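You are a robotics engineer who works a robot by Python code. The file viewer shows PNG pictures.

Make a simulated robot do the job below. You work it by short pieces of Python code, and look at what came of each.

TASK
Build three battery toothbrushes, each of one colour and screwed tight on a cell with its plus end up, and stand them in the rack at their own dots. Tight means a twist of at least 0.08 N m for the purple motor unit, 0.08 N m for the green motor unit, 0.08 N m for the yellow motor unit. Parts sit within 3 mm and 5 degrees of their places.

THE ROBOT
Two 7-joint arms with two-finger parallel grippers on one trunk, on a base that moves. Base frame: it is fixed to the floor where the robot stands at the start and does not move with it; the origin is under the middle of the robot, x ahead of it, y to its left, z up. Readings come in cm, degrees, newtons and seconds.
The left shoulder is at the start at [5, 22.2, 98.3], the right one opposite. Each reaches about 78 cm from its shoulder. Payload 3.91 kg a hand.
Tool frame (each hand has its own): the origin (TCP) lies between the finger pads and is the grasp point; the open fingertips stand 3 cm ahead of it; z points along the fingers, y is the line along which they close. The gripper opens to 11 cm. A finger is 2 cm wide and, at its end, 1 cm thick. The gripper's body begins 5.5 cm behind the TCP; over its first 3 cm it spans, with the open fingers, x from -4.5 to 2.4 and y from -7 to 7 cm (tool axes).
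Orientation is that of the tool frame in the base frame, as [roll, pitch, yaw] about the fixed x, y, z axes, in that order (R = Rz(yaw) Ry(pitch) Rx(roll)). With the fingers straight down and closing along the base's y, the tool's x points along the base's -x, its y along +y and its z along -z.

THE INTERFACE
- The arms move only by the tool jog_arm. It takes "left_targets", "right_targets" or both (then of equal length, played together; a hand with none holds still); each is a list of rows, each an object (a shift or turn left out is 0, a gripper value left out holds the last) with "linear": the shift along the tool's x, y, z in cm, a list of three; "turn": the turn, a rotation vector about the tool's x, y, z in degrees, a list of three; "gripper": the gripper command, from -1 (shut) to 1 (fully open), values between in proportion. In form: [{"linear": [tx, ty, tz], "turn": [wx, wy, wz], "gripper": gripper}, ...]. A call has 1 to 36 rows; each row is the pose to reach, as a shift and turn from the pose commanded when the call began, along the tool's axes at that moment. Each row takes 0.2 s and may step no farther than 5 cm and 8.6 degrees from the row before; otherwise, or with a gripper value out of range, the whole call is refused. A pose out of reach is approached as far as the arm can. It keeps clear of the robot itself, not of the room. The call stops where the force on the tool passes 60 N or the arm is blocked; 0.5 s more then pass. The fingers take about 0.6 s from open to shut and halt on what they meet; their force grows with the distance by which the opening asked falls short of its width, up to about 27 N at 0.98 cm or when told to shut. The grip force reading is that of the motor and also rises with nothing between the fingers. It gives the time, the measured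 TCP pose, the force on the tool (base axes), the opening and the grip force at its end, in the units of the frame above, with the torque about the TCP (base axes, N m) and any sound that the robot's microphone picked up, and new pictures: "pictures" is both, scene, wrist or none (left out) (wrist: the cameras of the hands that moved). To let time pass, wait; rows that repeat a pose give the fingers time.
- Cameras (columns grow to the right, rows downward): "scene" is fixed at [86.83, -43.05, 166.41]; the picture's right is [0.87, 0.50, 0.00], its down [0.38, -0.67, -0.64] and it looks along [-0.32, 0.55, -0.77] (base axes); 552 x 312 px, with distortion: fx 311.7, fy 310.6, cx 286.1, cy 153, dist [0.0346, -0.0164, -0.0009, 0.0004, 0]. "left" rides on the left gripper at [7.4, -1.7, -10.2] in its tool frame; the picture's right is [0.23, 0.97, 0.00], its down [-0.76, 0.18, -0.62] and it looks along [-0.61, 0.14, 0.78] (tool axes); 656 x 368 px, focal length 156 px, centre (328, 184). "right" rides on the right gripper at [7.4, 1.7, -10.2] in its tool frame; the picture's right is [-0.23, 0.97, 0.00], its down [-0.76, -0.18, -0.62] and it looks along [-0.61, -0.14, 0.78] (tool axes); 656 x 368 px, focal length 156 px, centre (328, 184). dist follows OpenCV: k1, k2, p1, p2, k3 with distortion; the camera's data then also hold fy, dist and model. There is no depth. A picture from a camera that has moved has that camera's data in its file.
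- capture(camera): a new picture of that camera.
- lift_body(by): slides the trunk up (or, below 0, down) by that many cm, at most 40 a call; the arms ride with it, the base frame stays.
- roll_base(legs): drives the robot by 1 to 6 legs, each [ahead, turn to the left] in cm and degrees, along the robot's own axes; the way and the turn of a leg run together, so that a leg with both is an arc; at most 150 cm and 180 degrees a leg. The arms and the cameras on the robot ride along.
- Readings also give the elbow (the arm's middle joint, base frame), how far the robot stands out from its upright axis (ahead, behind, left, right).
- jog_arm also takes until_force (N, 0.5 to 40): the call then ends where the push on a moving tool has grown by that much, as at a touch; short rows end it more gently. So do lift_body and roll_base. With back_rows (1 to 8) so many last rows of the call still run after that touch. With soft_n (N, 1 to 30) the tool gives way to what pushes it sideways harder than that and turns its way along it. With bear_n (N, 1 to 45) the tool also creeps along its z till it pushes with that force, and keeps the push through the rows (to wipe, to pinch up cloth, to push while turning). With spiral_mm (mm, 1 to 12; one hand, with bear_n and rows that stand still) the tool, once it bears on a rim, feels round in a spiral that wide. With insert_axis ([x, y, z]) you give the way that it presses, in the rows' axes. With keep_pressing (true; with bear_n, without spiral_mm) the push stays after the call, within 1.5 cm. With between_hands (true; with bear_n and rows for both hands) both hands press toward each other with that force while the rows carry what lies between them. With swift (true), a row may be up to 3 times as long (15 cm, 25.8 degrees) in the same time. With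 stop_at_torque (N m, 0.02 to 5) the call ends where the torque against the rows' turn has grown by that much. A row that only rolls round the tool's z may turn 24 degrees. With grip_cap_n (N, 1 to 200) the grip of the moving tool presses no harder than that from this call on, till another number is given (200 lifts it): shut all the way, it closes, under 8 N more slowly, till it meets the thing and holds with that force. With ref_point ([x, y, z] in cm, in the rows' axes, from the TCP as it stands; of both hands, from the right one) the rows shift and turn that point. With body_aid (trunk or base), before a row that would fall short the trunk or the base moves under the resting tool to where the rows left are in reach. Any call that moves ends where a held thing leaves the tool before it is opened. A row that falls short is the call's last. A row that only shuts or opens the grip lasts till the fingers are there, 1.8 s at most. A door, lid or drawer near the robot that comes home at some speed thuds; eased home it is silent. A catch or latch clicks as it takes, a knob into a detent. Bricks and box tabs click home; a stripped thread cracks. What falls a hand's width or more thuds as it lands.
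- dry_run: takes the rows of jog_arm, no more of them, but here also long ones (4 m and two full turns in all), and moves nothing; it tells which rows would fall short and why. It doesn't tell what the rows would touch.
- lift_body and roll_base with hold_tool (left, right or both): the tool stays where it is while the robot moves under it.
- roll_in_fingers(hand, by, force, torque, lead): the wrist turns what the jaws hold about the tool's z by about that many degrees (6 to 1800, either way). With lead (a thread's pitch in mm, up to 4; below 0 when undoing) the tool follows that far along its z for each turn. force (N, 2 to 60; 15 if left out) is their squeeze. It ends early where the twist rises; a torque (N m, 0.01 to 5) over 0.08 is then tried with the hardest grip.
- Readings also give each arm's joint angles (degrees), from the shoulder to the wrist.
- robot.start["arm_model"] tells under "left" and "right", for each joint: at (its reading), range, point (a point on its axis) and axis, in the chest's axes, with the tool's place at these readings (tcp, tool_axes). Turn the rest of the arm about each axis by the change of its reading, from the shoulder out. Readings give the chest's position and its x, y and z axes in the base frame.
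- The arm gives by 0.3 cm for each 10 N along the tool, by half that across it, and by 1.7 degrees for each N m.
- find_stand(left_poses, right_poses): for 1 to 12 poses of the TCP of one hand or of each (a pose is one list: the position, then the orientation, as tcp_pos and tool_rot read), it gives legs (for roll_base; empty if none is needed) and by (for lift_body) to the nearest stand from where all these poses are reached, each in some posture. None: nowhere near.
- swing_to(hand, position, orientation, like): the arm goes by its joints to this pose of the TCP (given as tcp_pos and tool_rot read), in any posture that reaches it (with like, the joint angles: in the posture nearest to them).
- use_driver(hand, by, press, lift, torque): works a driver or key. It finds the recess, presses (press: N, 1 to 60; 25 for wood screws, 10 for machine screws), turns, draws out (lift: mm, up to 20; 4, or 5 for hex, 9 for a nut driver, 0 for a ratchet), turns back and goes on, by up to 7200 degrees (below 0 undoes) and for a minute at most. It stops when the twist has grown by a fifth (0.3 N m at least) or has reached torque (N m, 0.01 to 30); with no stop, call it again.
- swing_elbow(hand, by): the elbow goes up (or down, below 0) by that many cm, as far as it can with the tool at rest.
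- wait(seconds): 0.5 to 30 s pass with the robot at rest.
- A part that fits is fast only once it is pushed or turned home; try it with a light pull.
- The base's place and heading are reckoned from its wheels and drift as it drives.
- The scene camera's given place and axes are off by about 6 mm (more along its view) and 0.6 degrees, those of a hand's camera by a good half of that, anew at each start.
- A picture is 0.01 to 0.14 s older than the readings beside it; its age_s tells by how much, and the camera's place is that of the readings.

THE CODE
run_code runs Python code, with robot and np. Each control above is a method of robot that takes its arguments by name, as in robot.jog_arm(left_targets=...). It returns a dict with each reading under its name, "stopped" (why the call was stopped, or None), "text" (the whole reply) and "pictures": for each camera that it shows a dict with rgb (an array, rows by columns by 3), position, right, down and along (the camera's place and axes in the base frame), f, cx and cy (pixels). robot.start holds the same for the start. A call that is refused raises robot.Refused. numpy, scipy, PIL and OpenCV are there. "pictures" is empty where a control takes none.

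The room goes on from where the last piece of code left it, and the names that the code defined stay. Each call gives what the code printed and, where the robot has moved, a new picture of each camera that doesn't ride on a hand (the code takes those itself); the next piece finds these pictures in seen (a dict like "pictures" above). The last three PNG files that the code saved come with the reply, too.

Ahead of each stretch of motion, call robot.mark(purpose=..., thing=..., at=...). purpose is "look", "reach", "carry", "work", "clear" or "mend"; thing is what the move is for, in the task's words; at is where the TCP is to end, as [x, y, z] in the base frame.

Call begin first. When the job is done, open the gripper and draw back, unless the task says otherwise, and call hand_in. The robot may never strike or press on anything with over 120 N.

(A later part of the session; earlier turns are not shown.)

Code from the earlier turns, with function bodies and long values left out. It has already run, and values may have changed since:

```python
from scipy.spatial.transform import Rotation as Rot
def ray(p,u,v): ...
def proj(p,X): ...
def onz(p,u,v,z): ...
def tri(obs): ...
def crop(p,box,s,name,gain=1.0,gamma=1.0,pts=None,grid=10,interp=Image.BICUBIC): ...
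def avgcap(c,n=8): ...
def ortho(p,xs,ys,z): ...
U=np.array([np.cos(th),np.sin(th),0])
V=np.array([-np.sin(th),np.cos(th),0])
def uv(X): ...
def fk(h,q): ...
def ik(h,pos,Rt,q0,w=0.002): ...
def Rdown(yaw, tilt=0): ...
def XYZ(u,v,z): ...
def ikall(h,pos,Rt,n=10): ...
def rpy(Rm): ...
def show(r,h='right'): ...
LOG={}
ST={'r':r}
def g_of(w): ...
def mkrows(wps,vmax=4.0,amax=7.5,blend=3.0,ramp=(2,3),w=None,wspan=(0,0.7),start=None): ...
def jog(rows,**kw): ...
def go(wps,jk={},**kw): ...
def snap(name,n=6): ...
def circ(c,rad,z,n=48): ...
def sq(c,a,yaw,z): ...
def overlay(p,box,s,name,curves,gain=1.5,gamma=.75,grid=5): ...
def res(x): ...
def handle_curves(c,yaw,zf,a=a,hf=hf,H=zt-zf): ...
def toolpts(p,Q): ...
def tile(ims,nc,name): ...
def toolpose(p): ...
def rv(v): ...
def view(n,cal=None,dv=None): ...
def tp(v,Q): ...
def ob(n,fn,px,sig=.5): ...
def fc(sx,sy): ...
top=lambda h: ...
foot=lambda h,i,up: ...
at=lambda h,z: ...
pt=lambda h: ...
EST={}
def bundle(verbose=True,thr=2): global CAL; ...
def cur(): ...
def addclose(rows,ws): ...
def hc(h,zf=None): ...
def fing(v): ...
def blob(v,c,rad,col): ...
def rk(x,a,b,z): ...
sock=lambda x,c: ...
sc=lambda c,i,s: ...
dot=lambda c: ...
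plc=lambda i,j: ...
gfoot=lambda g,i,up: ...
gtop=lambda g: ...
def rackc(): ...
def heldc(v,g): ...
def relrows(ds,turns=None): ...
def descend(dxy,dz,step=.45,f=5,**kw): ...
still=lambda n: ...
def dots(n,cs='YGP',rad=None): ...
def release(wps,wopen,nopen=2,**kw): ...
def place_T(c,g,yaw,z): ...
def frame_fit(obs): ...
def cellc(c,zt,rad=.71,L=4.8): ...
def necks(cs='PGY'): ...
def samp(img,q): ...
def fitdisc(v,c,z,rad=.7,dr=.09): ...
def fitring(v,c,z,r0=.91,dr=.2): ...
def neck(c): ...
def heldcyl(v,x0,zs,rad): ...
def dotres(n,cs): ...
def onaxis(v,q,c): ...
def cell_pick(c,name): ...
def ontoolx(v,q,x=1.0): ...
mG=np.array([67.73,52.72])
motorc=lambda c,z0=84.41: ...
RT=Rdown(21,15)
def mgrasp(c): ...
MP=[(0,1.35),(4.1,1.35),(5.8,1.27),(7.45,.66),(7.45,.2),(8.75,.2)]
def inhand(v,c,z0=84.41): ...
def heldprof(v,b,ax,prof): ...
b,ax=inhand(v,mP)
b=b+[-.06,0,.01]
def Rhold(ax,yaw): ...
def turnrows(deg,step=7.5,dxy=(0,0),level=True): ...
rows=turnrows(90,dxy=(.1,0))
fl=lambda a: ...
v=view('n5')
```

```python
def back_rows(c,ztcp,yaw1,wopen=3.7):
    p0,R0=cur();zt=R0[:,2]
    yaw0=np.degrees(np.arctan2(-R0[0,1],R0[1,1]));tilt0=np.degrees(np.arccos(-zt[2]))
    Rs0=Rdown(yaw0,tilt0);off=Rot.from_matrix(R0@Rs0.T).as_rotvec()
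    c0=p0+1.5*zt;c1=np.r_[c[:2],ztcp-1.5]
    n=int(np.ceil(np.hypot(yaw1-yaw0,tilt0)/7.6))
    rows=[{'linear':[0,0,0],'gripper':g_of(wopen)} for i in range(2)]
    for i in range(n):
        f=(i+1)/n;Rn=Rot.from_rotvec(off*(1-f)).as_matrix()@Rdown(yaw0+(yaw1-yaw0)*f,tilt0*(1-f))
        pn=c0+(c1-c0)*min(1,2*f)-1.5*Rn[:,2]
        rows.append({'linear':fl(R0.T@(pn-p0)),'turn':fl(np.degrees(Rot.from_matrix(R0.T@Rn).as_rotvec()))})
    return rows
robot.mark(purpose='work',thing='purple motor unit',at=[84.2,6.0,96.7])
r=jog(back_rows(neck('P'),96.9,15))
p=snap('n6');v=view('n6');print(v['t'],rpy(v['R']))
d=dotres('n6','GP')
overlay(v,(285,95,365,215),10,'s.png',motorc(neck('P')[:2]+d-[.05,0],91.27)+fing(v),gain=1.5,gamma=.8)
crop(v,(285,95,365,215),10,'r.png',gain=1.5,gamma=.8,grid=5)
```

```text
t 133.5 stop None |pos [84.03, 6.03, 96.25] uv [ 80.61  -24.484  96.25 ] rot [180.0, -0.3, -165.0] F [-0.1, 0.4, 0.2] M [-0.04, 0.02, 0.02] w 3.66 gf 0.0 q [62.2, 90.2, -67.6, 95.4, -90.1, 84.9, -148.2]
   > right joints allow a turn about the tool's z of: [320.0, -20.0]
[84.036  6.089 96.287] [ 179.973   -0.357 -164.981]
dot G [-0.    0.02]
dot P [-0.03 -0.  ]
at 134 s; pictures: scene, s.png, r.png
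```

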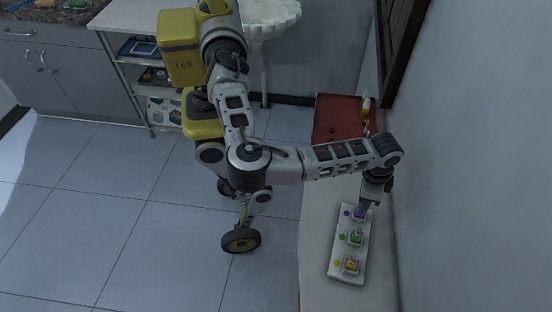

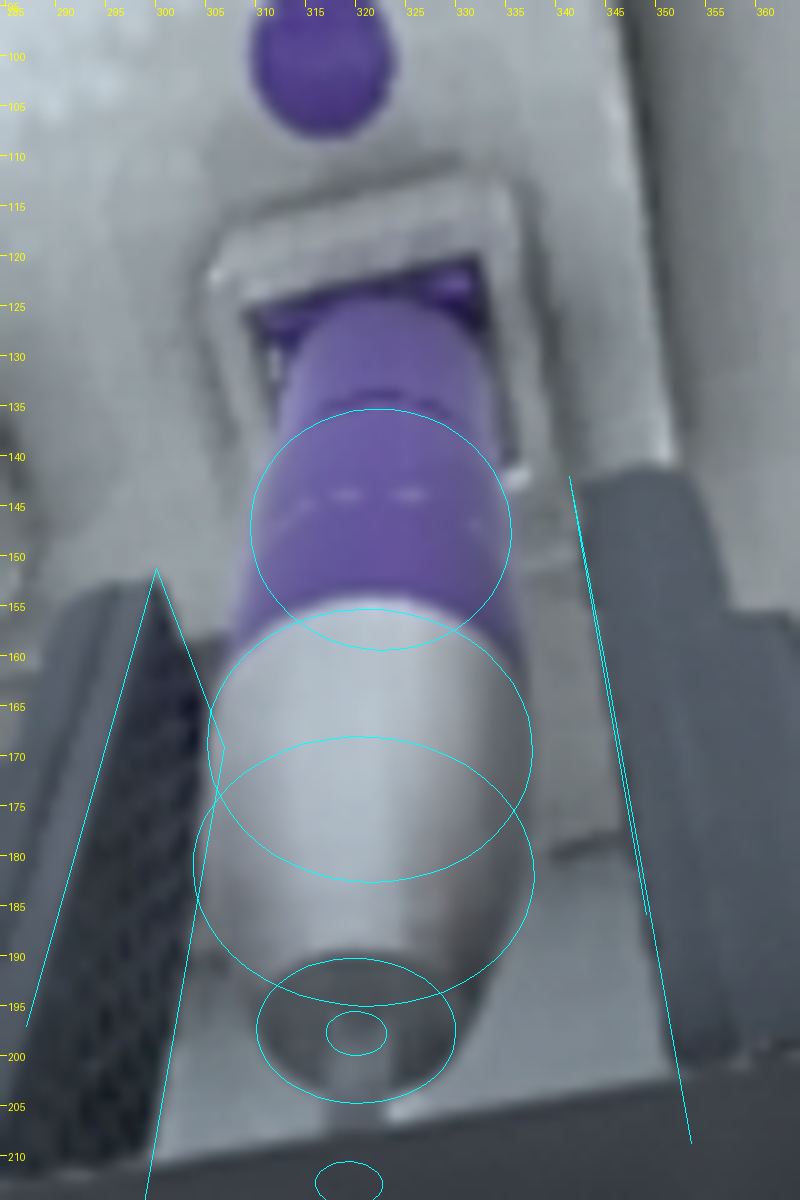

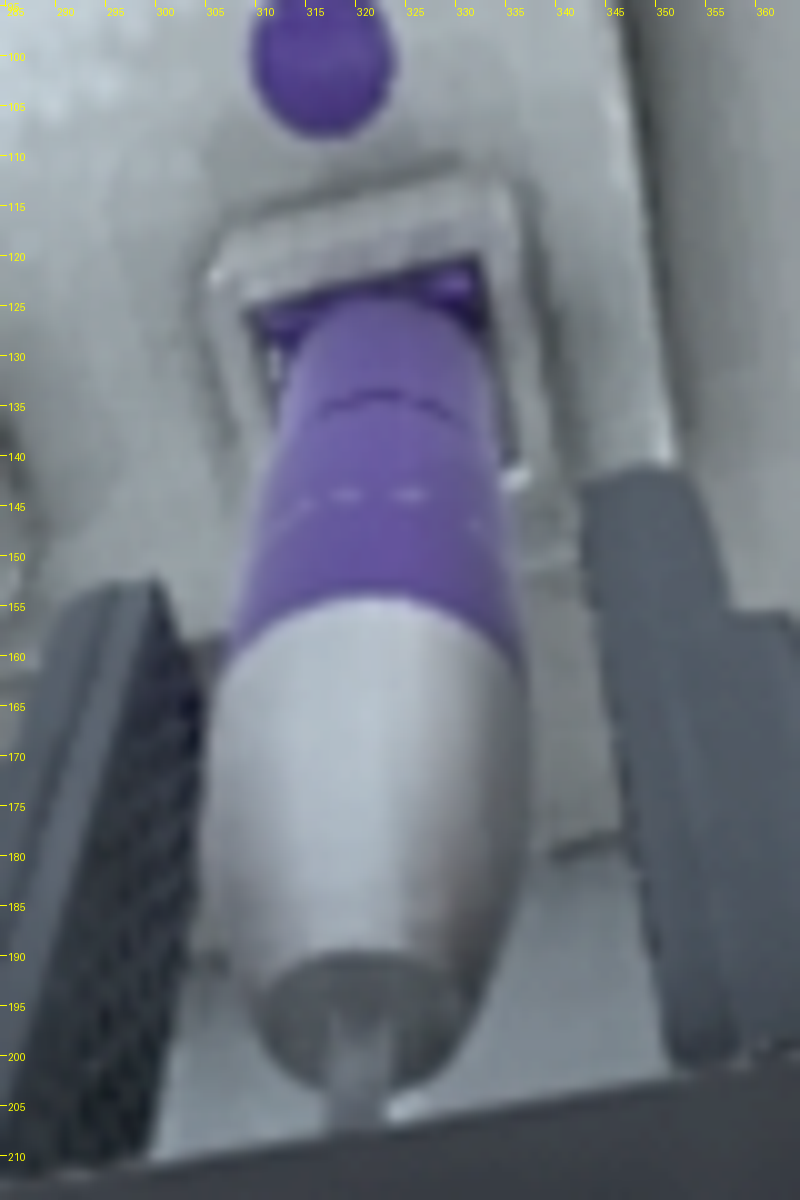

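```python
def rif(**kw):
    r=robot.roll_in_fingers(hand='right',**kw);ST['r']=r;ST['w']=r['right_gripper_width'];show(r)
    for ln in r['text'].split('\n'):
        if not ln.startswith(('left_','right_','clock','trunk','robot x','stands','chest','pictures')): print('   >',ln)
    return r
rows=mkrows([(np.array([84.15,5.99,96.3]),Rdown(15))],w=3.3,ramp=(0,0));r=jog(rows)
r=rif(by=120,force=12,torque=.12,lead=2.5)
p=snap('n7');v=view('n7');print(v['t'],rpy(v['R']))
overlay(v,(285,95,365,215),10,'s.png',motorc(sock(EST,'P'),91.2)+fing(v),gain=1.5,gamma=.8)
```

```text
t 134.2 stop None |pos [84.17, 6.11, 96.34] uv [ 80.769 -24.46   96.34 ] rot [180.0, -0.3, -164.9] F [-0.6, 0.2, 0.2] M [-0.01, 0.02, 0.01] w 3.28 gf 0.0 q [62.2, 90.1, -67.5, 94.9, -90.2, 84.9, -148.7]
   > right joints allow a turn about the tool's z of: [320.0, -20.0]
t 141.0 stop None |pos [84.14, 5.88, 96.3] uv [ 80.659 -24.664  96.3  ] rot [-179.9, 0.2, 75.1] F [-0.2, 0.0, -0.7] M [0.0, 0.01, 0.03] w 4.15 gf 0.1 q [58.0, 90.4, -63.5, 95.2, -90.3, 84.6, -28.7]
   > fingers rolled: 120.0
   > strokes: 2
[84.203  5.747 96.331] [-179.927    0.101   75.164]
at 141 s; pictures: scene, s.png
```

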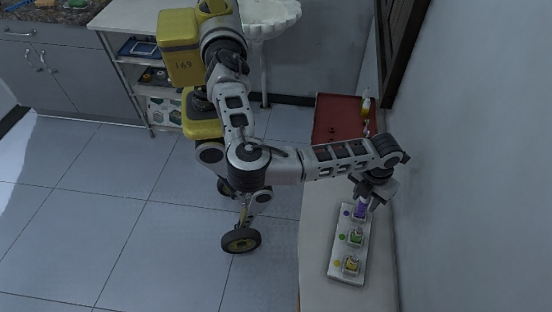

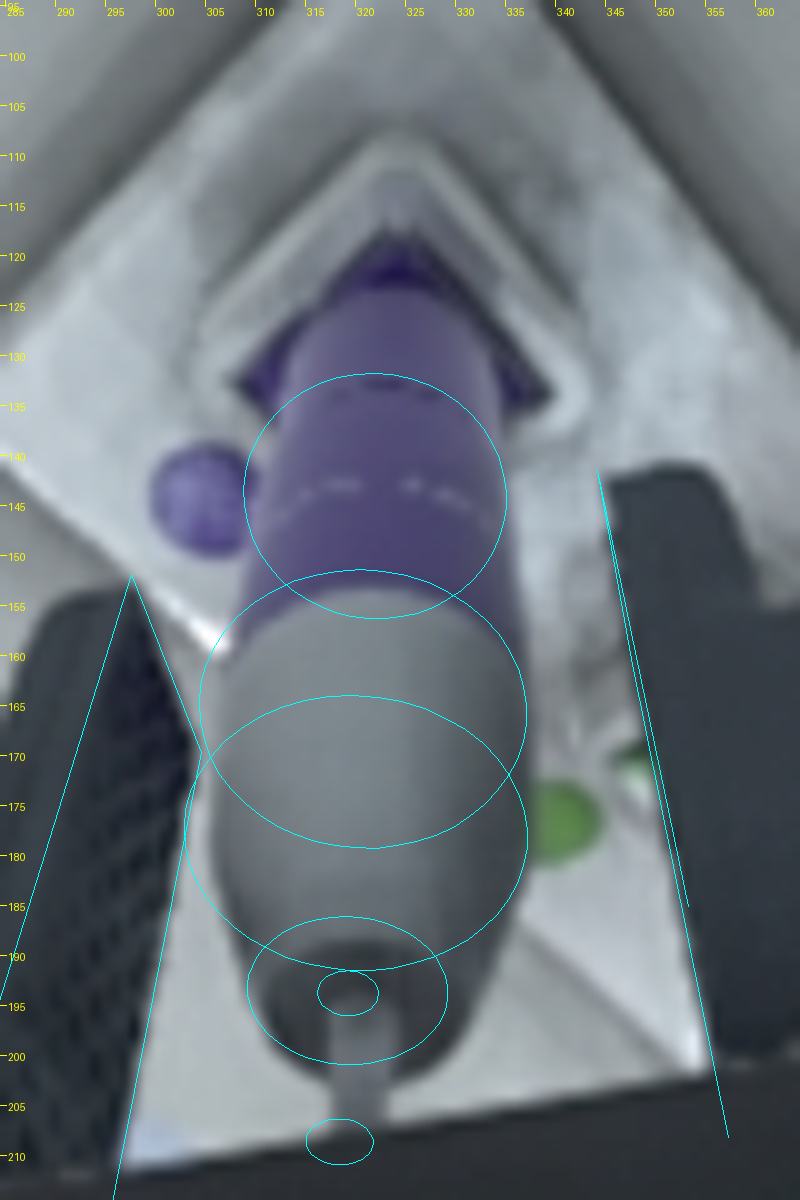

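```python
def yaw_now():
    R0=Rot.from_euler('xyz',ST['r']['right_tool_rot'],degrees=True).as_matrix();return np.degrees(np.arctan2(-R0[0,1],R0[1,1]))
def rollback(yaw1,w=3.5):
    a=yaw_now()-yaw1;n=int(np.ceil(abs(a)/23))
    return jog([{'turn':[0,0,float(a*(i+1)/n)],'gripper':g_of(w)} for i in range(n)])
def vprofile(p,u0=318,u1=326):
    a=p['rgb'].astype(float)[:,u0:u1].mean(1);return a
def edge(p,lo,hi,sign=1,u0=319,u1=325):
    a=p['rgb'].astype(float).min(2)[:,u0:u1].mean(1);g=sign*np.gradient(a);i=lo+np.argmax(g[lo:hi])
    w=np.clip(g[i-2:i+3],0,None);return (w*np.arange(i-2,i+3)).sum()/w.sum()
def mheight(n,c,cs):
    # height of the unit's bottom from its colour boundary, with the rack's dots as the reference
    v=view(n);d=dotres(n,cs);ctr=sock(EST,c)[:2]+d
    zs=np.arange(89.5,92.5,.01);e=edge(v,135,170)
    fr=[proj(v,circ(ctr,1.35,z+4.15))[:,1].min() for z in zs]
    return zs[np.argmin(np.abs(np.array(fr)-e))]
print('h',mheight('n6','P','P'))
for k in range(2):
    r=rollback(28);p=snap('n8_%d'%k,3);print('h',mheight('n8_%d'%k,'P','P'))
    r=rif(by=105,force=12,torque=.12,lead=2.5)
    if 'fingers rolled: 105' not in r['text']: break
overlay(view('n8_1'),(285,85,365,215),10,'s.png',motorc(sock(EST,'P'),91.2),gain=1.5,gamma=.8)
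```

```text
dot P [-0.03 -0.  ]
h 91.0500000000008
t 142.7 stop None |pos [84.13, 5.88, 96.29] uv [ 80.649 -24.66   96.29 ] rot [180.0, 0.3, -151.9] F [0.0, -0.2, -0.9] M [0.01, -0.01, 0.0] w 3.51 gf 0.0 q [53.8, 90.7, -59.5, 95.5, -90.1, 84.0, -161.7]
   > right joints allow a turn about the tool's z of: [330.0, -10.0]
dot P [ 0.03 -0.  ]
h 91.10000000000082
t 148.9 stop None |pos [84.38, 5.95, 96.33] uv [ 80.908 -24.684  96.33 ] rot [-179.9, 0.0, 102.7] F [0.4, 0.6, -0.3] M [0.03, -0.01, 0.02] w 4.12 gf 0.1 q [50.9, 90.3, -56.5, 95.1, -90.2, 84.4, -56.3]
   > fingers rolled: 105.0
   > strokes: 2
t 150.4 stop None |pos [84.37, 5.94, 96.32] uv [ 80.895 -24.69   96.32 ] rot [-180.0, 0.0, -151.9] F [-0.6, -0.3, 0.6] M [0.01, 0.0, -0.01] w 3.55 gf 0.1 q [48.1, 90.4, -53.8, 95.2, -90.2, 84.3, -161.6]
   > right joints allow a turn about the tool's z of: [330.0, -10.0]
dot P [0.11 0.02]
h 91.0600000000008
t 156.6 stop None |pos [84.13, 5.8, 96.21] uv [ 80.621 -24.735  96.21 ] rot [180.0, 0.0, 103.2] F [-0.1, 0.4, 0.5] M [-0.02, 0.0, 0.01] w 4.1 gf 0.1 q [45.5, 90.6, -51.5, 95.4, -90.2, 84.1, -56.7]
   > fingers rolled: 105.0
   > strokes: 2
at 157 s; pictures: scene, s.png
```

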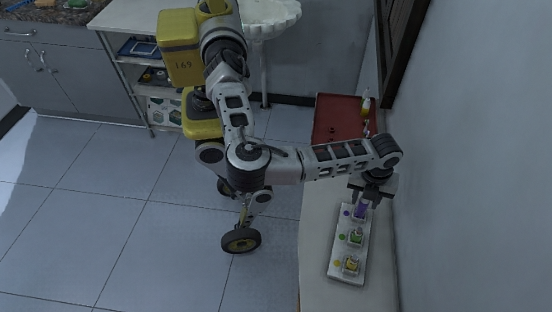

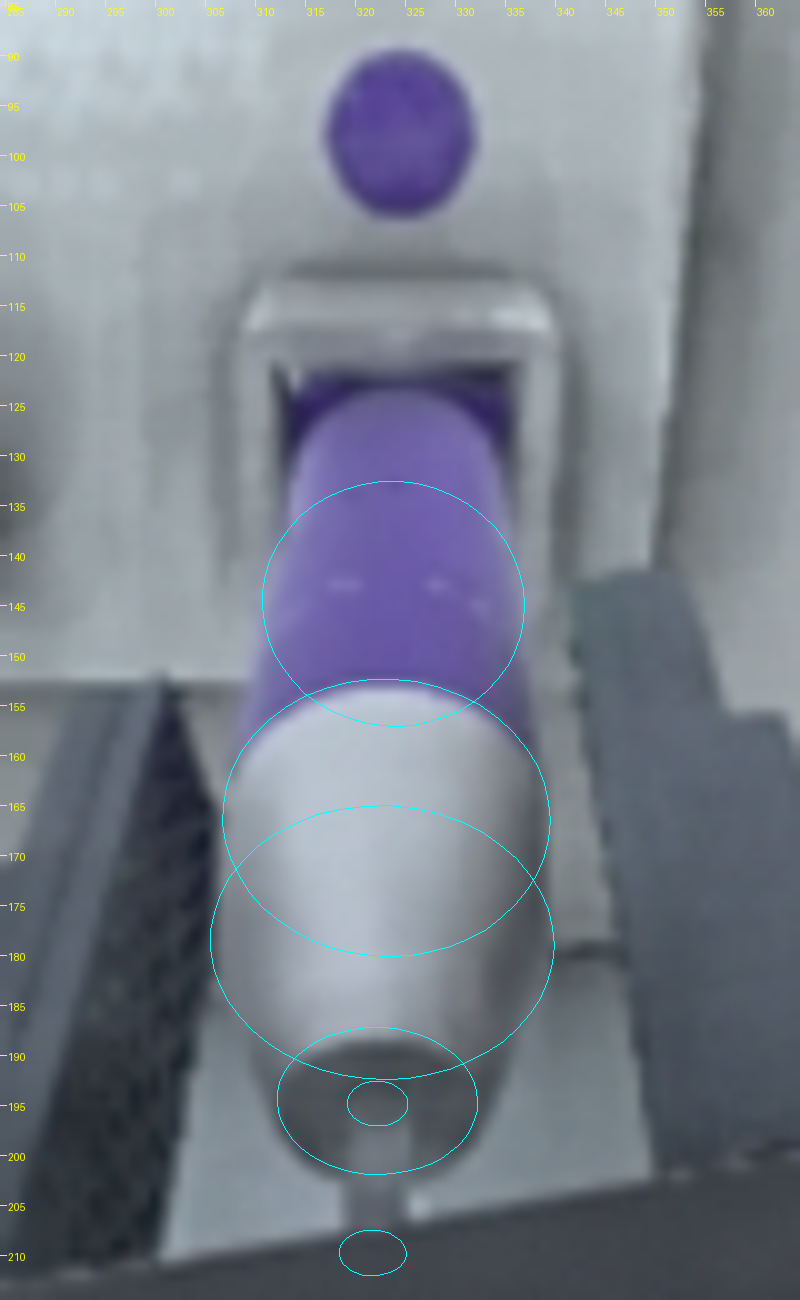

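```python
def nosefit(n):
    # centre of the grey nose disc in the picture
    p=LOG[n];a=p['rgb'].astype(float).mean(2)
    e=edge(p,178,196,sign=-1);return e
def stroke(tag,yaw1,by=105):
    r=rollback(yaw1);snap(tag+'a',3)
    r=rif(by=by,force=12,torque=.12,lead=2.5);snap(tag+'b',3)
    print('   edges',[round(edge(LOG[tag+s],135,170),2) for s in 'ab'],[round(nosefit(tag+s),2) for s in 'ab'])
    return 'fingers rolled: %d'%by in r['text'] and r['stopped'] is None and 'twist' not in r['text'] and 'tight' not in r['text']
for n in ['n6','n7','n8_0','n8_1']: print(n,round(edge(LOG[n],135,170),2),round(nosefit(n),2),LOG[n]['tcp'])
for k in range(3):
    if not stroke('n9_%d'%k,28): break
tile([crop(view('n9_%d'%k+s),(290,85,355,215),8,None,gain=1.5,gamma=.8,grid=5) for s in 'ab'],2,'s.png')
```

```text
n6 154.24 189.51 [84.03  6.03 96.25]
n7 153.34 188.53 [84.14  5.88 96.3 ]
n8_0 153.81 189.02 [84.13  5.88 96.29]
n8_1 153.2 188.48 [84.37  5.94 96.32]
t 158.2 stop None |pos [84.25, 5.85, 96.22] uv [ 80.751 -24.731  96.22 ] rot [179.9, 0.0, -152.1] F [0.7, -0.2, 0.1] M [-0.03, 0.03, 0.01] w 3.52 gf 0.0 q [43.2, 90.7, -49.2, 95.3, -89.9, 83.8, -161.6]
   > right joints allow a turn about the tool's z of: [330.0, -10.0]
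t 165.0 stop None |pos [84.28, 5.98, 96.16] uv [ 80.825 -24.62   96.16 ] rot [-179.9, -0.2, 103.1] F [0.4, -0.5, 0.3] M [0.02, -0.01, 0.0] w 4.13 gf 0.1 q [41.0, 90.5, -47.1, 95.2, -90.0, 84.0, -56.7]
   > fingers rolled: 105.0
   > strokes: 2
   edges [np.float64(153.92), np.float64(153.52)] [np.float64(189.03), np.float64(188.63)]
t 166.4 stop None |pos [84.17, 5.93, 96.07] uv [ 80.705 -24.628  96.07 ] rot [-180.0, -0.1, -152.1] F [1.2, -0.3, -0.1] M [0.0, 0.0, 0.03] w 3.53 gf 0.1 q [39.0, 90.6, -45.2, 95.4, -90.1, 83.8, -161.3]
   > right joints allow a turn about the tool's z of: [330.0, -10.0]
t 173.1 stop None |pos [84.19, 5.95, 96.02] uv [ 80.73  -24.616  96.02 ] rot [180.0, -0.1, 102.7] F [-0.5, 0.1, 0.7] M [-0.03, -0.01, -0.01] w 4.13 gf 0.1 q [37.2, 90.7, -43.5, 95.3, -89.9, 83.5, -56.3]
   > fingers rolled: 105.0
   > strokes: 2
   edges [np.float64(154.93), np.float64(154.17)] [np.float64(190.56), np.float64(189.43)]
t 174.6 stop None |pos [84.07, 5.96, 95.98] uv [ 80.622 -24.564  95.98 ] rot [179.8, -0.2, -151.8] F [0.1, -0.1, 0.0] M [-0.01, -0.04, -0.02] w 3.55 gf 0.1 q [35.5, 90.4, -41.8, 95.1, -90.0, 83.9, -161.8]
   > right joints allow a turn about the tool's z of: [330.0, -10.0]
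t 180.8 stop None |pos [84.08, 5.93, 95.94] uv [ 80.621 -24.595  95.94 ] rot [179.8, -0.1, 103.2] F [0.3, 0.7, -0.5] M [0.01, -0.01, -0.03] w 4.13 gf 0.1 q [33.8, 90.8, -40.5, 95.5, -90.0, 83.1, -56.6]
   > fingers rolled: 105.0
   > strokes: 2
   edges [np.float64(154.49), np.float64(154.44)] [np.float64(190.33), np.float64(189.89)]
at 181 s; pictures: scene, s.png
```

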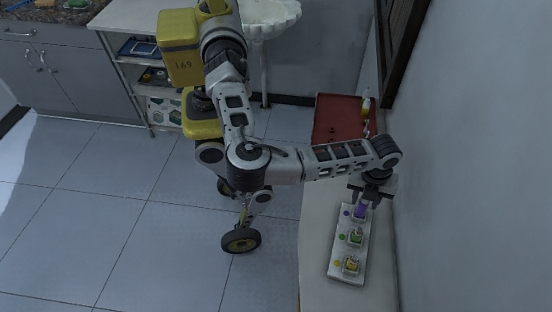

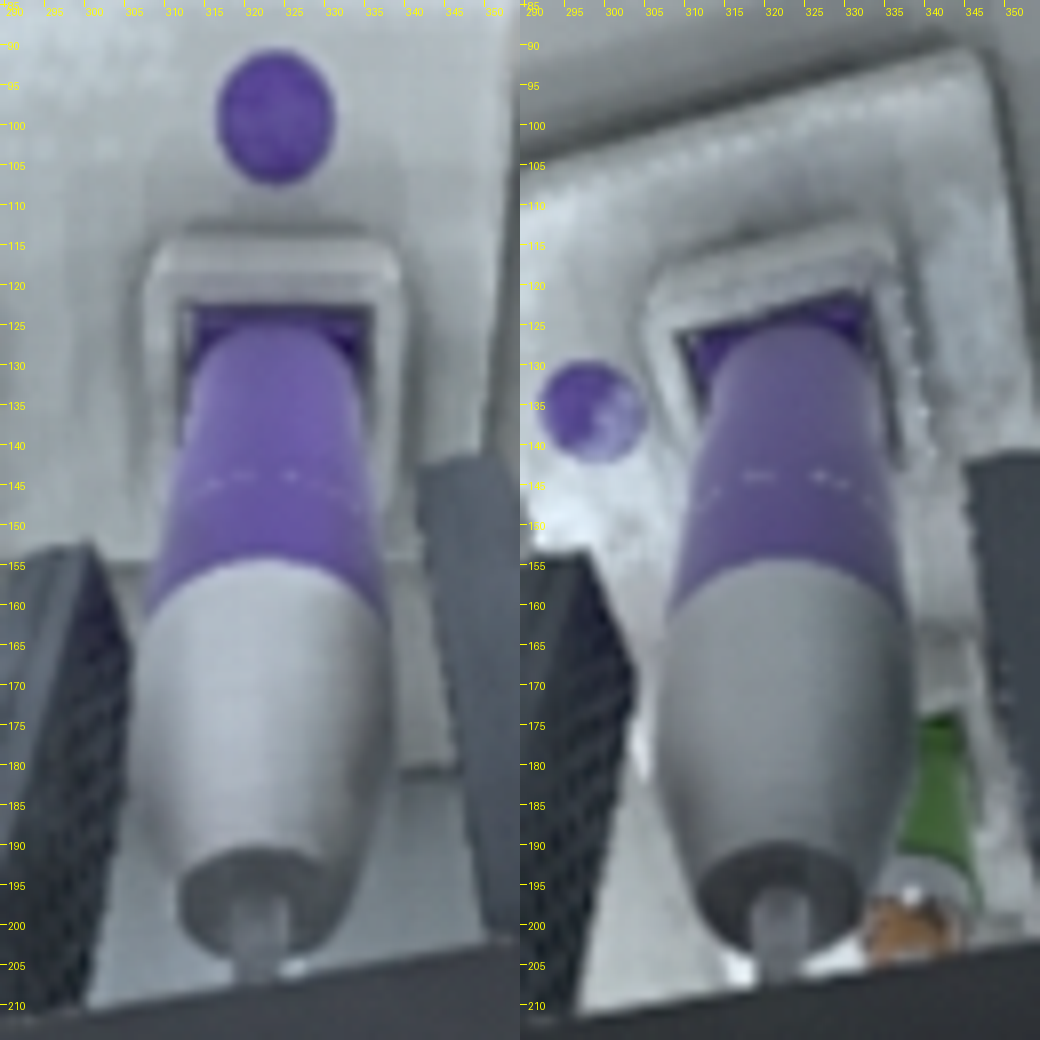

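```python
def stroke(tag,yaw1,by=105,lead=1.5):
    r=rollback(yaw1);snap(tag+'a',2)
    r=rif(by=by,force=12,torque=.12,lead=lead);snap(tag+'b',2)
    print('   edges',[float(round(edge(LOG[tag+s],135,170),2)) for s in 'ab'],[float(round(nosefit(tag+s),2)) for s in 'ab'])
    extra=[ln for ln in r['text'].split('\n') if not ln.startswith(('left_','right_','clock','trunk','robot x','stands','chest','pictures','strokes','fingers rolled'))]
    return 'fingers rolled: %d'%by in r['text'] and r['stopped'] is None and not extra
for k in range(5):
    if not stroke('n10_%d'%k,28): break
tile([crop(view('n10_%d'%k+s),(290,85,355,215),8,None,gain=1.5,gamma=.8,grid=5) for s in 'ab'],2,'s.png')
```

```text
t 182.4 stop None |pos [84.08, 5.77, 95.83] uv [ 80.563 -24.745  95.83 ] rot [179.9, 0.2, -152.0] F [-0.4, 0.3, -0.1] M [0.0, -0.02, -0.05] w 3.52 gf 0.0 q [32.3, 90.9, -39.2, 95.4, -89.8, 82.9, -161.4]
   > right joints allow a turn about the tool's z of: [330.0, -10.0]
t 188.7 stop None |pos [84.13, 5.89, 95.81] uv [ 80.653 -24.651  95.81 ] rot [179.9, 0.0, 103.0] F [-0.3, -0.2, 0.2] M [0.02, 0.0, -0.01] w 4.16 gf 0.0 q [31.1, 90.6, -37.8, 95.4, -90.2, 83.2, -56.3]
   > fingers rolled: 105.0
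   > strokes: 2
   edges [155.34, 155.17] [191.54, 191.08]
t 190.3 stop None |pos [84.2, 5.83, 95.92] uv [ 80.697 -24.732  95.92 ] rot [179.8, 0.1, -151.8] F [-0.7, 0.2, 0.4] M [-0.02, -0.05, 0.02] w 3.54 gf 0.1 q [29.8, 90.8, -36.7, 95.1, -89.7, 82.9, -162.0]
   > right joints allow a turn about the tool's z of: [330.0, -10.0]
t 202.4 stop the twist at the wrist rose to the torque asked for |pos [84.04, 5.99, 95.82] uv [ 80.605 -24.525  95.82 ] rot [180.0, -0.2, 177.2] F [0.9, 0.6, 0.8] M [-0.04, -0.02, -0.03] w 4.14 gf 0.0 q [28.8, 90.4, -35.5, 95.0, -90.0, 83.5, -130.8]
   > fingers rolled: 42.0
   > strokes: 2
   > stopped: the twist at the wrist rose to the torque asked for
   edges [154.84, 154.46] [190.77, 190.14]
at 202 s; pictures: scene, s.png
```

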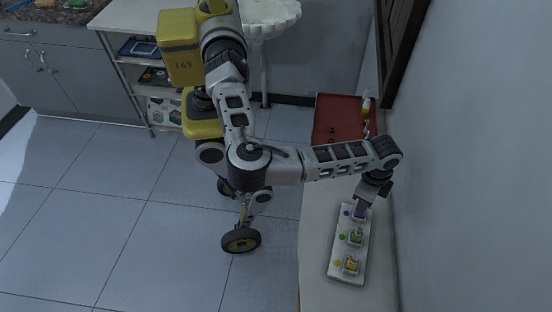

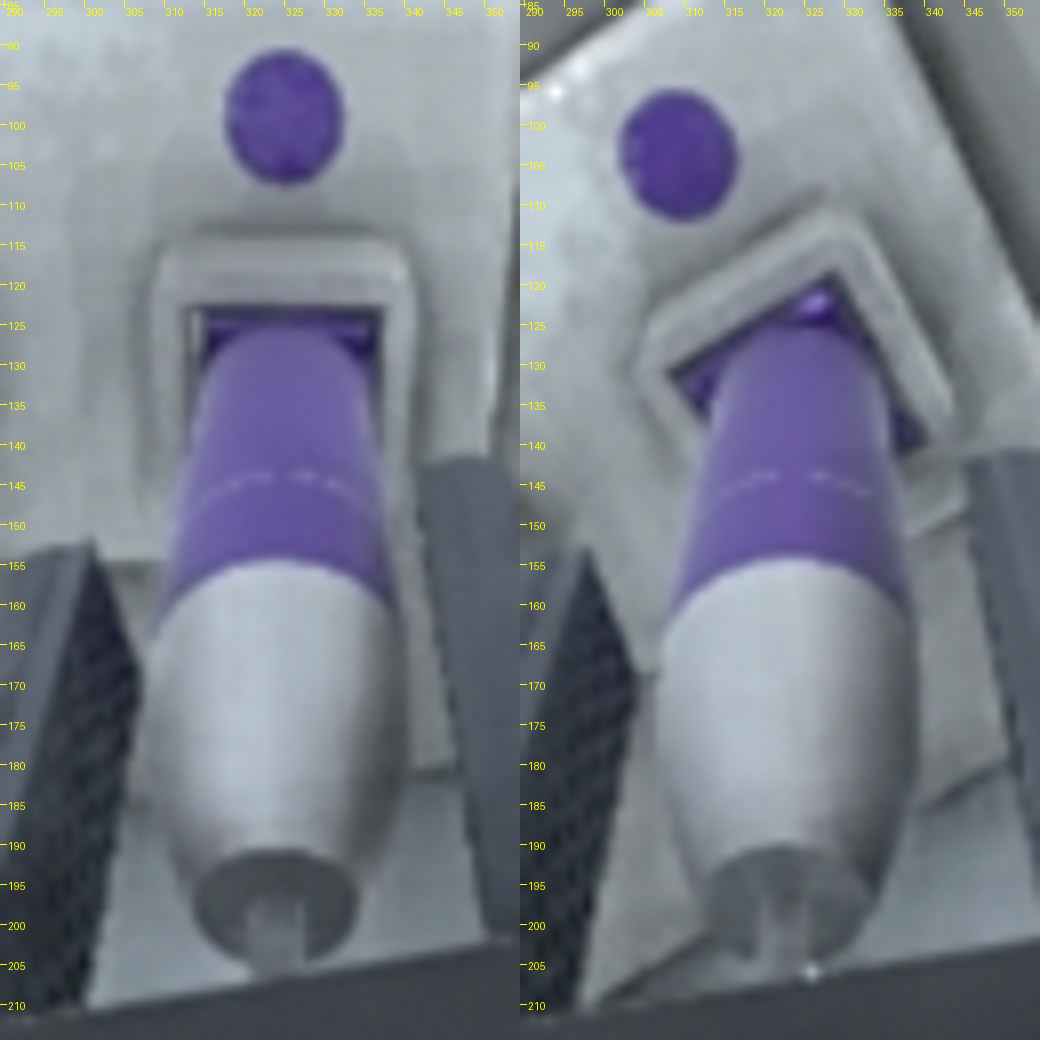

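```python
p0,R0=cur()
robot.mark(purpose='clear',thing='purple motor unit',at=list(p0+[0,0,8]))
r=go([(p0+[0,0,8],R0)],ramp=(2,0),w=3.7)
p=snap('o0',3)
mY=np.array([69.66,47.88])+.03*V[:2]
T=mgrasp(mY)-7*RT[:,2];p0,R0=cur()
robot.mark(purpose='reach',thing='yellow motor unit',at=list(T))
r=go([((p0+T)/2+[-1.5,-.5,2.5],Rdown(14,11)),(T,RT)],blend=12,ramp=(1,3));print(r['right_elbow'])
p=snap('o1');v=view('o1');print(v['t'],rpy(v['R']))
overlay(v,(250,95,430,205),8,'s.png',motorc(mG)+motorc(mY)+fing(v),gain=1.5,gamma=.8)
crop(v,(0,130,200,260),6,'l.png',gain=1.4,gamma=0.8,grid=10)
crop(view('o0'),(190,65,360,200),7,'r.png',gain=1.5,gamma=.8,grid=5)
```

```text
t 203.8 stop None |pos [84.02, 5.85, 103.95] uv [ 80.536 -24.649 103.95 ] rot [179.9, -0.1, 177.2] F [-0.5, 0.5, -0.2] M [-0.01, -0.01, 0.01] w 3.71 gf 0.0 q [35.5, 90.9, -27.5, 95.4, -88.4, 97.8, -130.6]
   > right joints allow a turn about the tool's z of: [300.0, -40.0]
t 207.0 stop None |pos [67.76, 47.1, 96.52] uv [80.139 19.689 96.52 ] rot [179.7, 14.9, -159.0] F [1.1, 0.2, -0.4] M [0.0, -0.01, 0.01] w 3.71 gf 0.0 q [71.3, 24.3, -71.6, 92.2, -121.9, 98.6, -98.3]
   > right joints allow a turn about the tool's z of: [280.0, -80.0]
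[69.01, 17.34, 110.12]
[67.854 47.158 96.494] [ 179.803   14.861 -159.066]
at 207 s; pictures: scene, s.png, l.png, r.png
```

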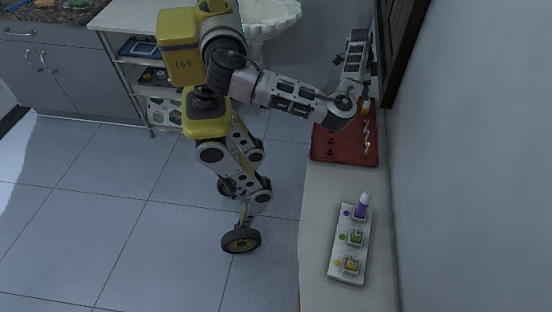

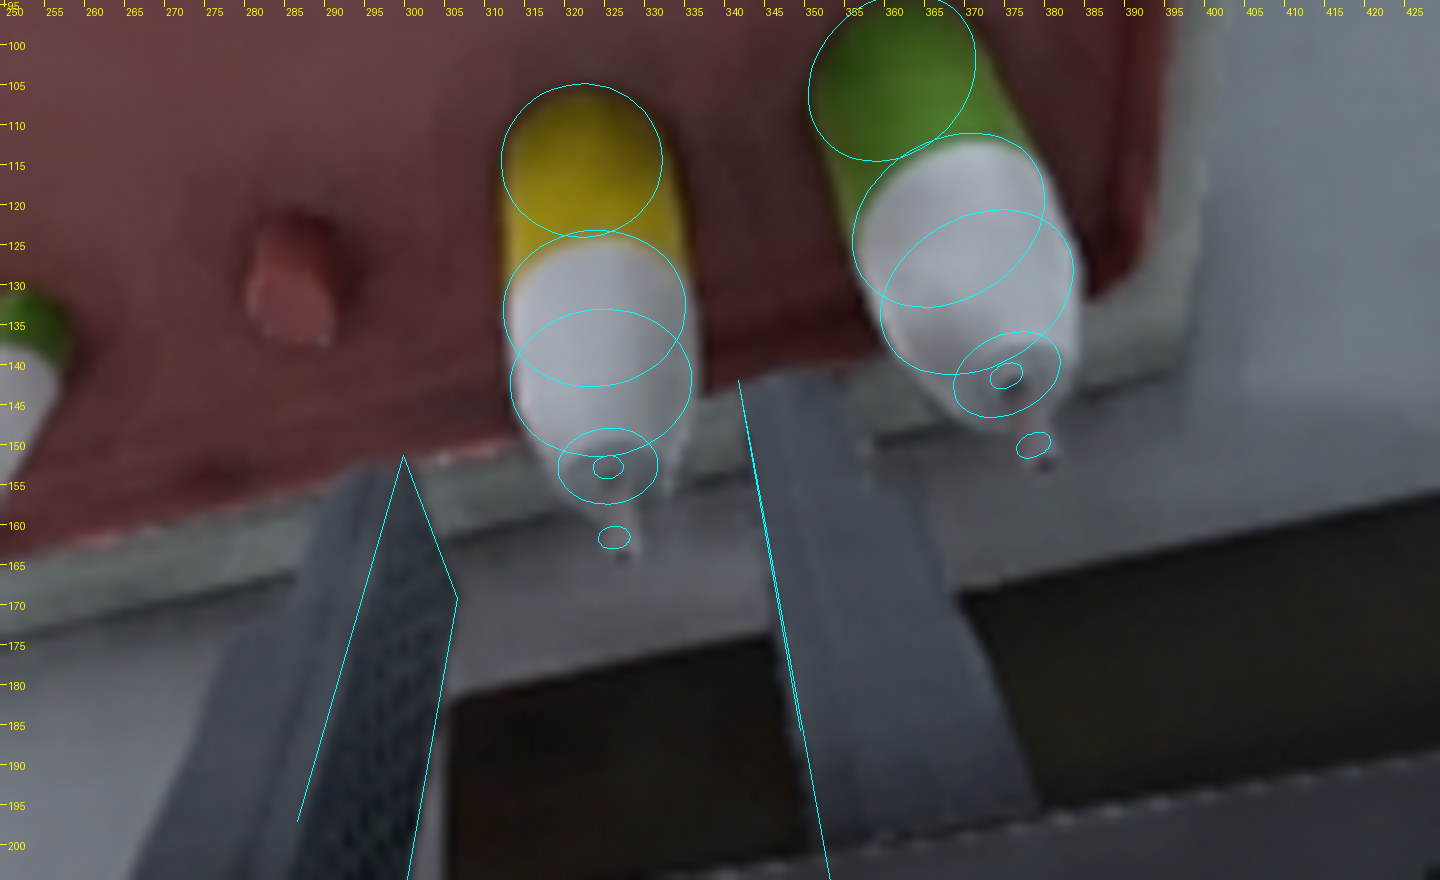

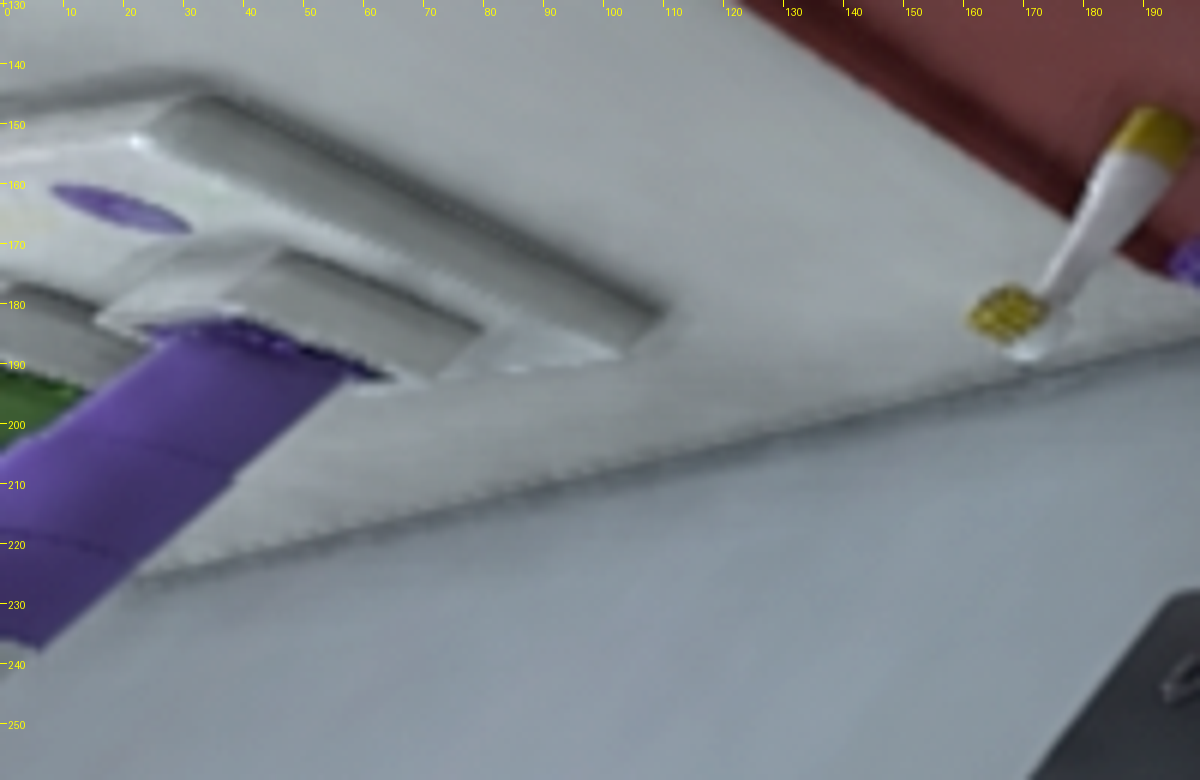

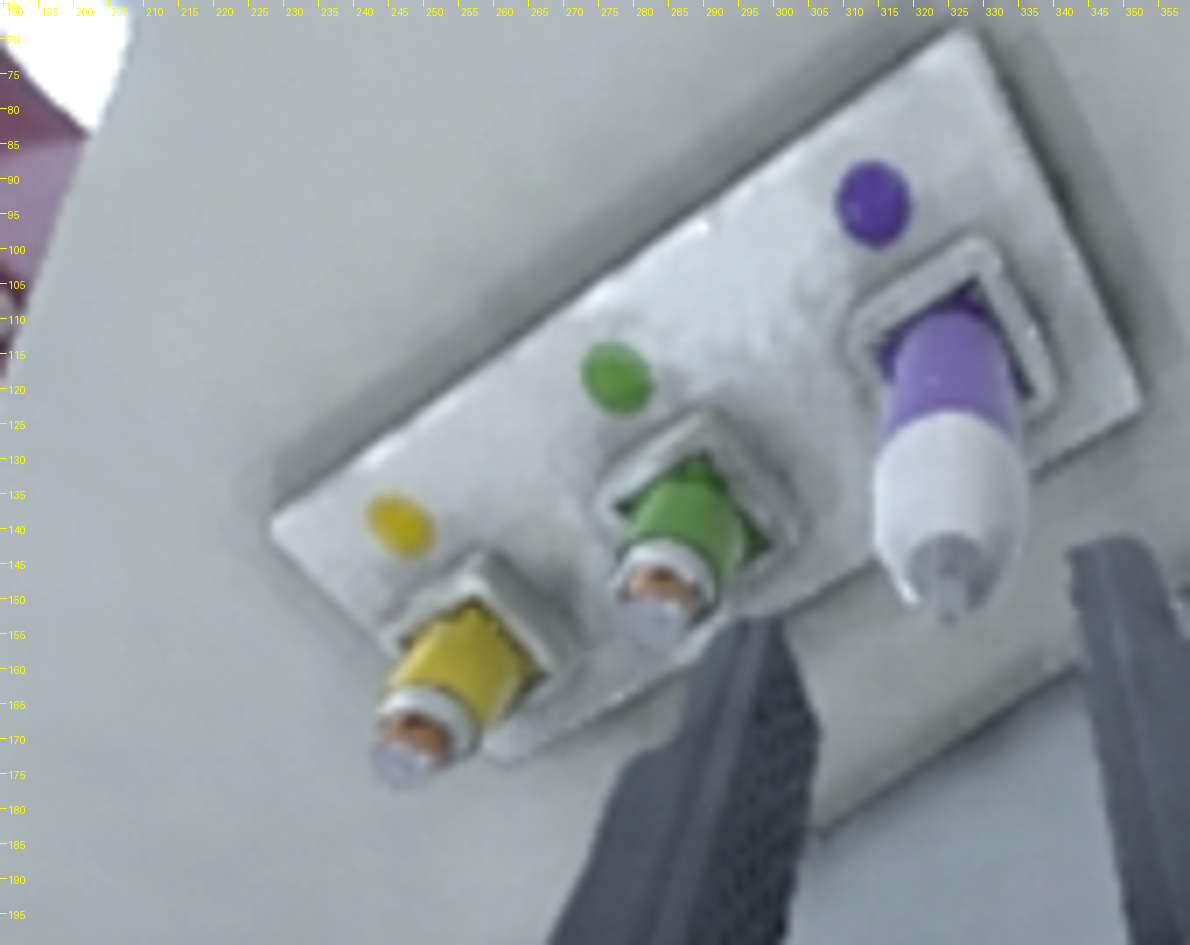

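```python
mY=mY+.1*U[:2]+.05*V[:2]
T=mgrasp(mY)
robot.mark(purpose='reach',thing='yellow motor unit',at=list(T))
r=go([(T,RT)],vmax=1.2,ramp=(0,1),jk=dict(until_force=6))
assert r['stopped'] is None
r=jog([{'linear':[0,0,0],'gripper':g_of(2.9)},{'linear':[0,0,0],'gripper':-1}])
p=snap('o2');v=view('o2');print(v['t'],rpy(v['R']))
b,ax=inhand(v,mY);print(b,ax)
overlay(v,(285,110,365,215),12,'s.png',heldprof(v,b,ax,MP),gain=1.7,gamma=.75)
print('edges purple',edge(LOG['m3'],135,170),edge(LOG['n1'],135,170),'yellow',edge(LOG['o2'],135,170))
```

```text
t 210.1 stop None |pos [69.2, 47.85, 89.94] uv [81.752 19.873 89.94 ] rot [-180.0, 15.0, -158.7] F [0.0, 0.3, 0.0] M [0.02, 0.01, 0.02] w 3.71 gf 0.1 q [66.6, 23.5, -75.6, 85.4, -126.4, 89.8, -101.2]
   > right joints allow a turn about the tool's z of: [290.0, -80.0]
t 211.1 stop None |pos [69.19, 47.85, 89.93] uv [81.742 19.876 89.93 ] rot [179.9, 14.9, -158.7] F [-0.1, 0.9, 0.1] M [0.0, -0.02, 0.02] w 2.59 gf 27.3 q [66.6, 23.5, -75.6, 85.4, -126.4, 89.8, -101.2]
   > right joints allow a turn about the tool's z of: [290.0, -80.0]
[69.259 47.758 89.992] [-179.941   14.856 -158.702]
[0.931 0.    5.529] [-0.256  0.    -0.967]
edges purple 152.4920634920635 152.52612393681653 yellow 153.84
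at 211 s; pictures: scene, s.png
```

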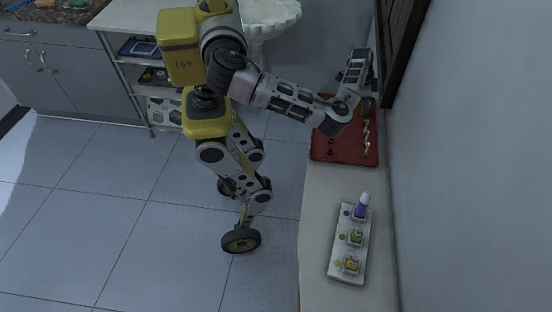

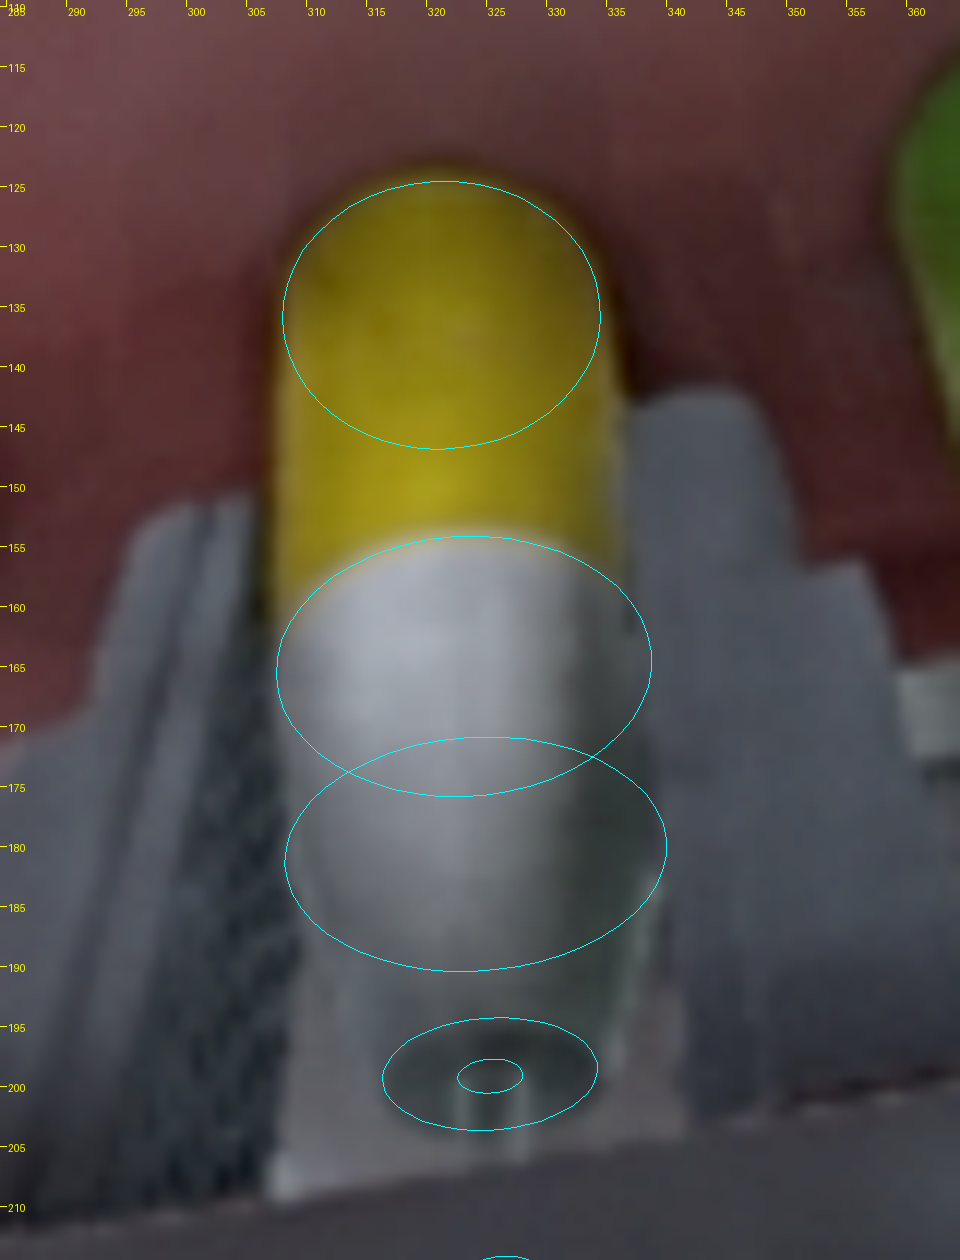

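```python
b=np.array([1.02,0,5.5])
RP=Rhold(ax,5)
T=np.r_[neck('Y')[:2],93.3]-RP@b;p0,R0=cur()
robot.mark(purpose='carry',thing='yellow motor unit',at=list(T))
r=go([(p0+[0,0,6],R0),(XYZ(76,12,100),R0),(XYZ(72.5,-30,100.5),RP),(T+[0,0,1.8],RP),(T,RP)],blend=3)
p=snap('p1');v=view('p1');print(v['t'],rpy(v['R']),r['right_elbow'])
overlay(v,(285,85,365,215),10,'s.png',necks('Y')+heldprof(v,b,ax,MP),gain=1.5,gamma=.8)
crop(v,(280,0,656,230),4,'r.png',gain=1.3,gamma=.9,grid=10)
d=dotres('p1','YG')
print('tip',tp(v,b),v['R']@ax,neck('Y'),edge(v,135,170))
```

```text
t 215.6 stop None |pos [87.04, -8.68, 98.98] uv [ 78.148 -39.296  98.98 ] rot [-179.8, 15.3, -174.9] F [0.1, -0.2, -0.5] M [0.04, -0.01, 0.03] w 2.59 gf 27.4 q [62.4, 110.5, -74.5, 92.4, -86.6, 64.8, -159.4]
   > right joints allow a turn about the tool's z of: [330.0, -10.0]
[87.128 -8.613 98.996] [-179.768   15.305 -174.928] [55.26, -18.78, 122.58]
dot Y [0.12 0.09]
dot G [0.11 0.06]
tip [[87.596 -8.594 93.422]] [-0.008  0.003  1.   ] [87.793 -8.596 91.34 ] 153.74903100775194
at 216 s; pictures: scene, s.png, r.png
```

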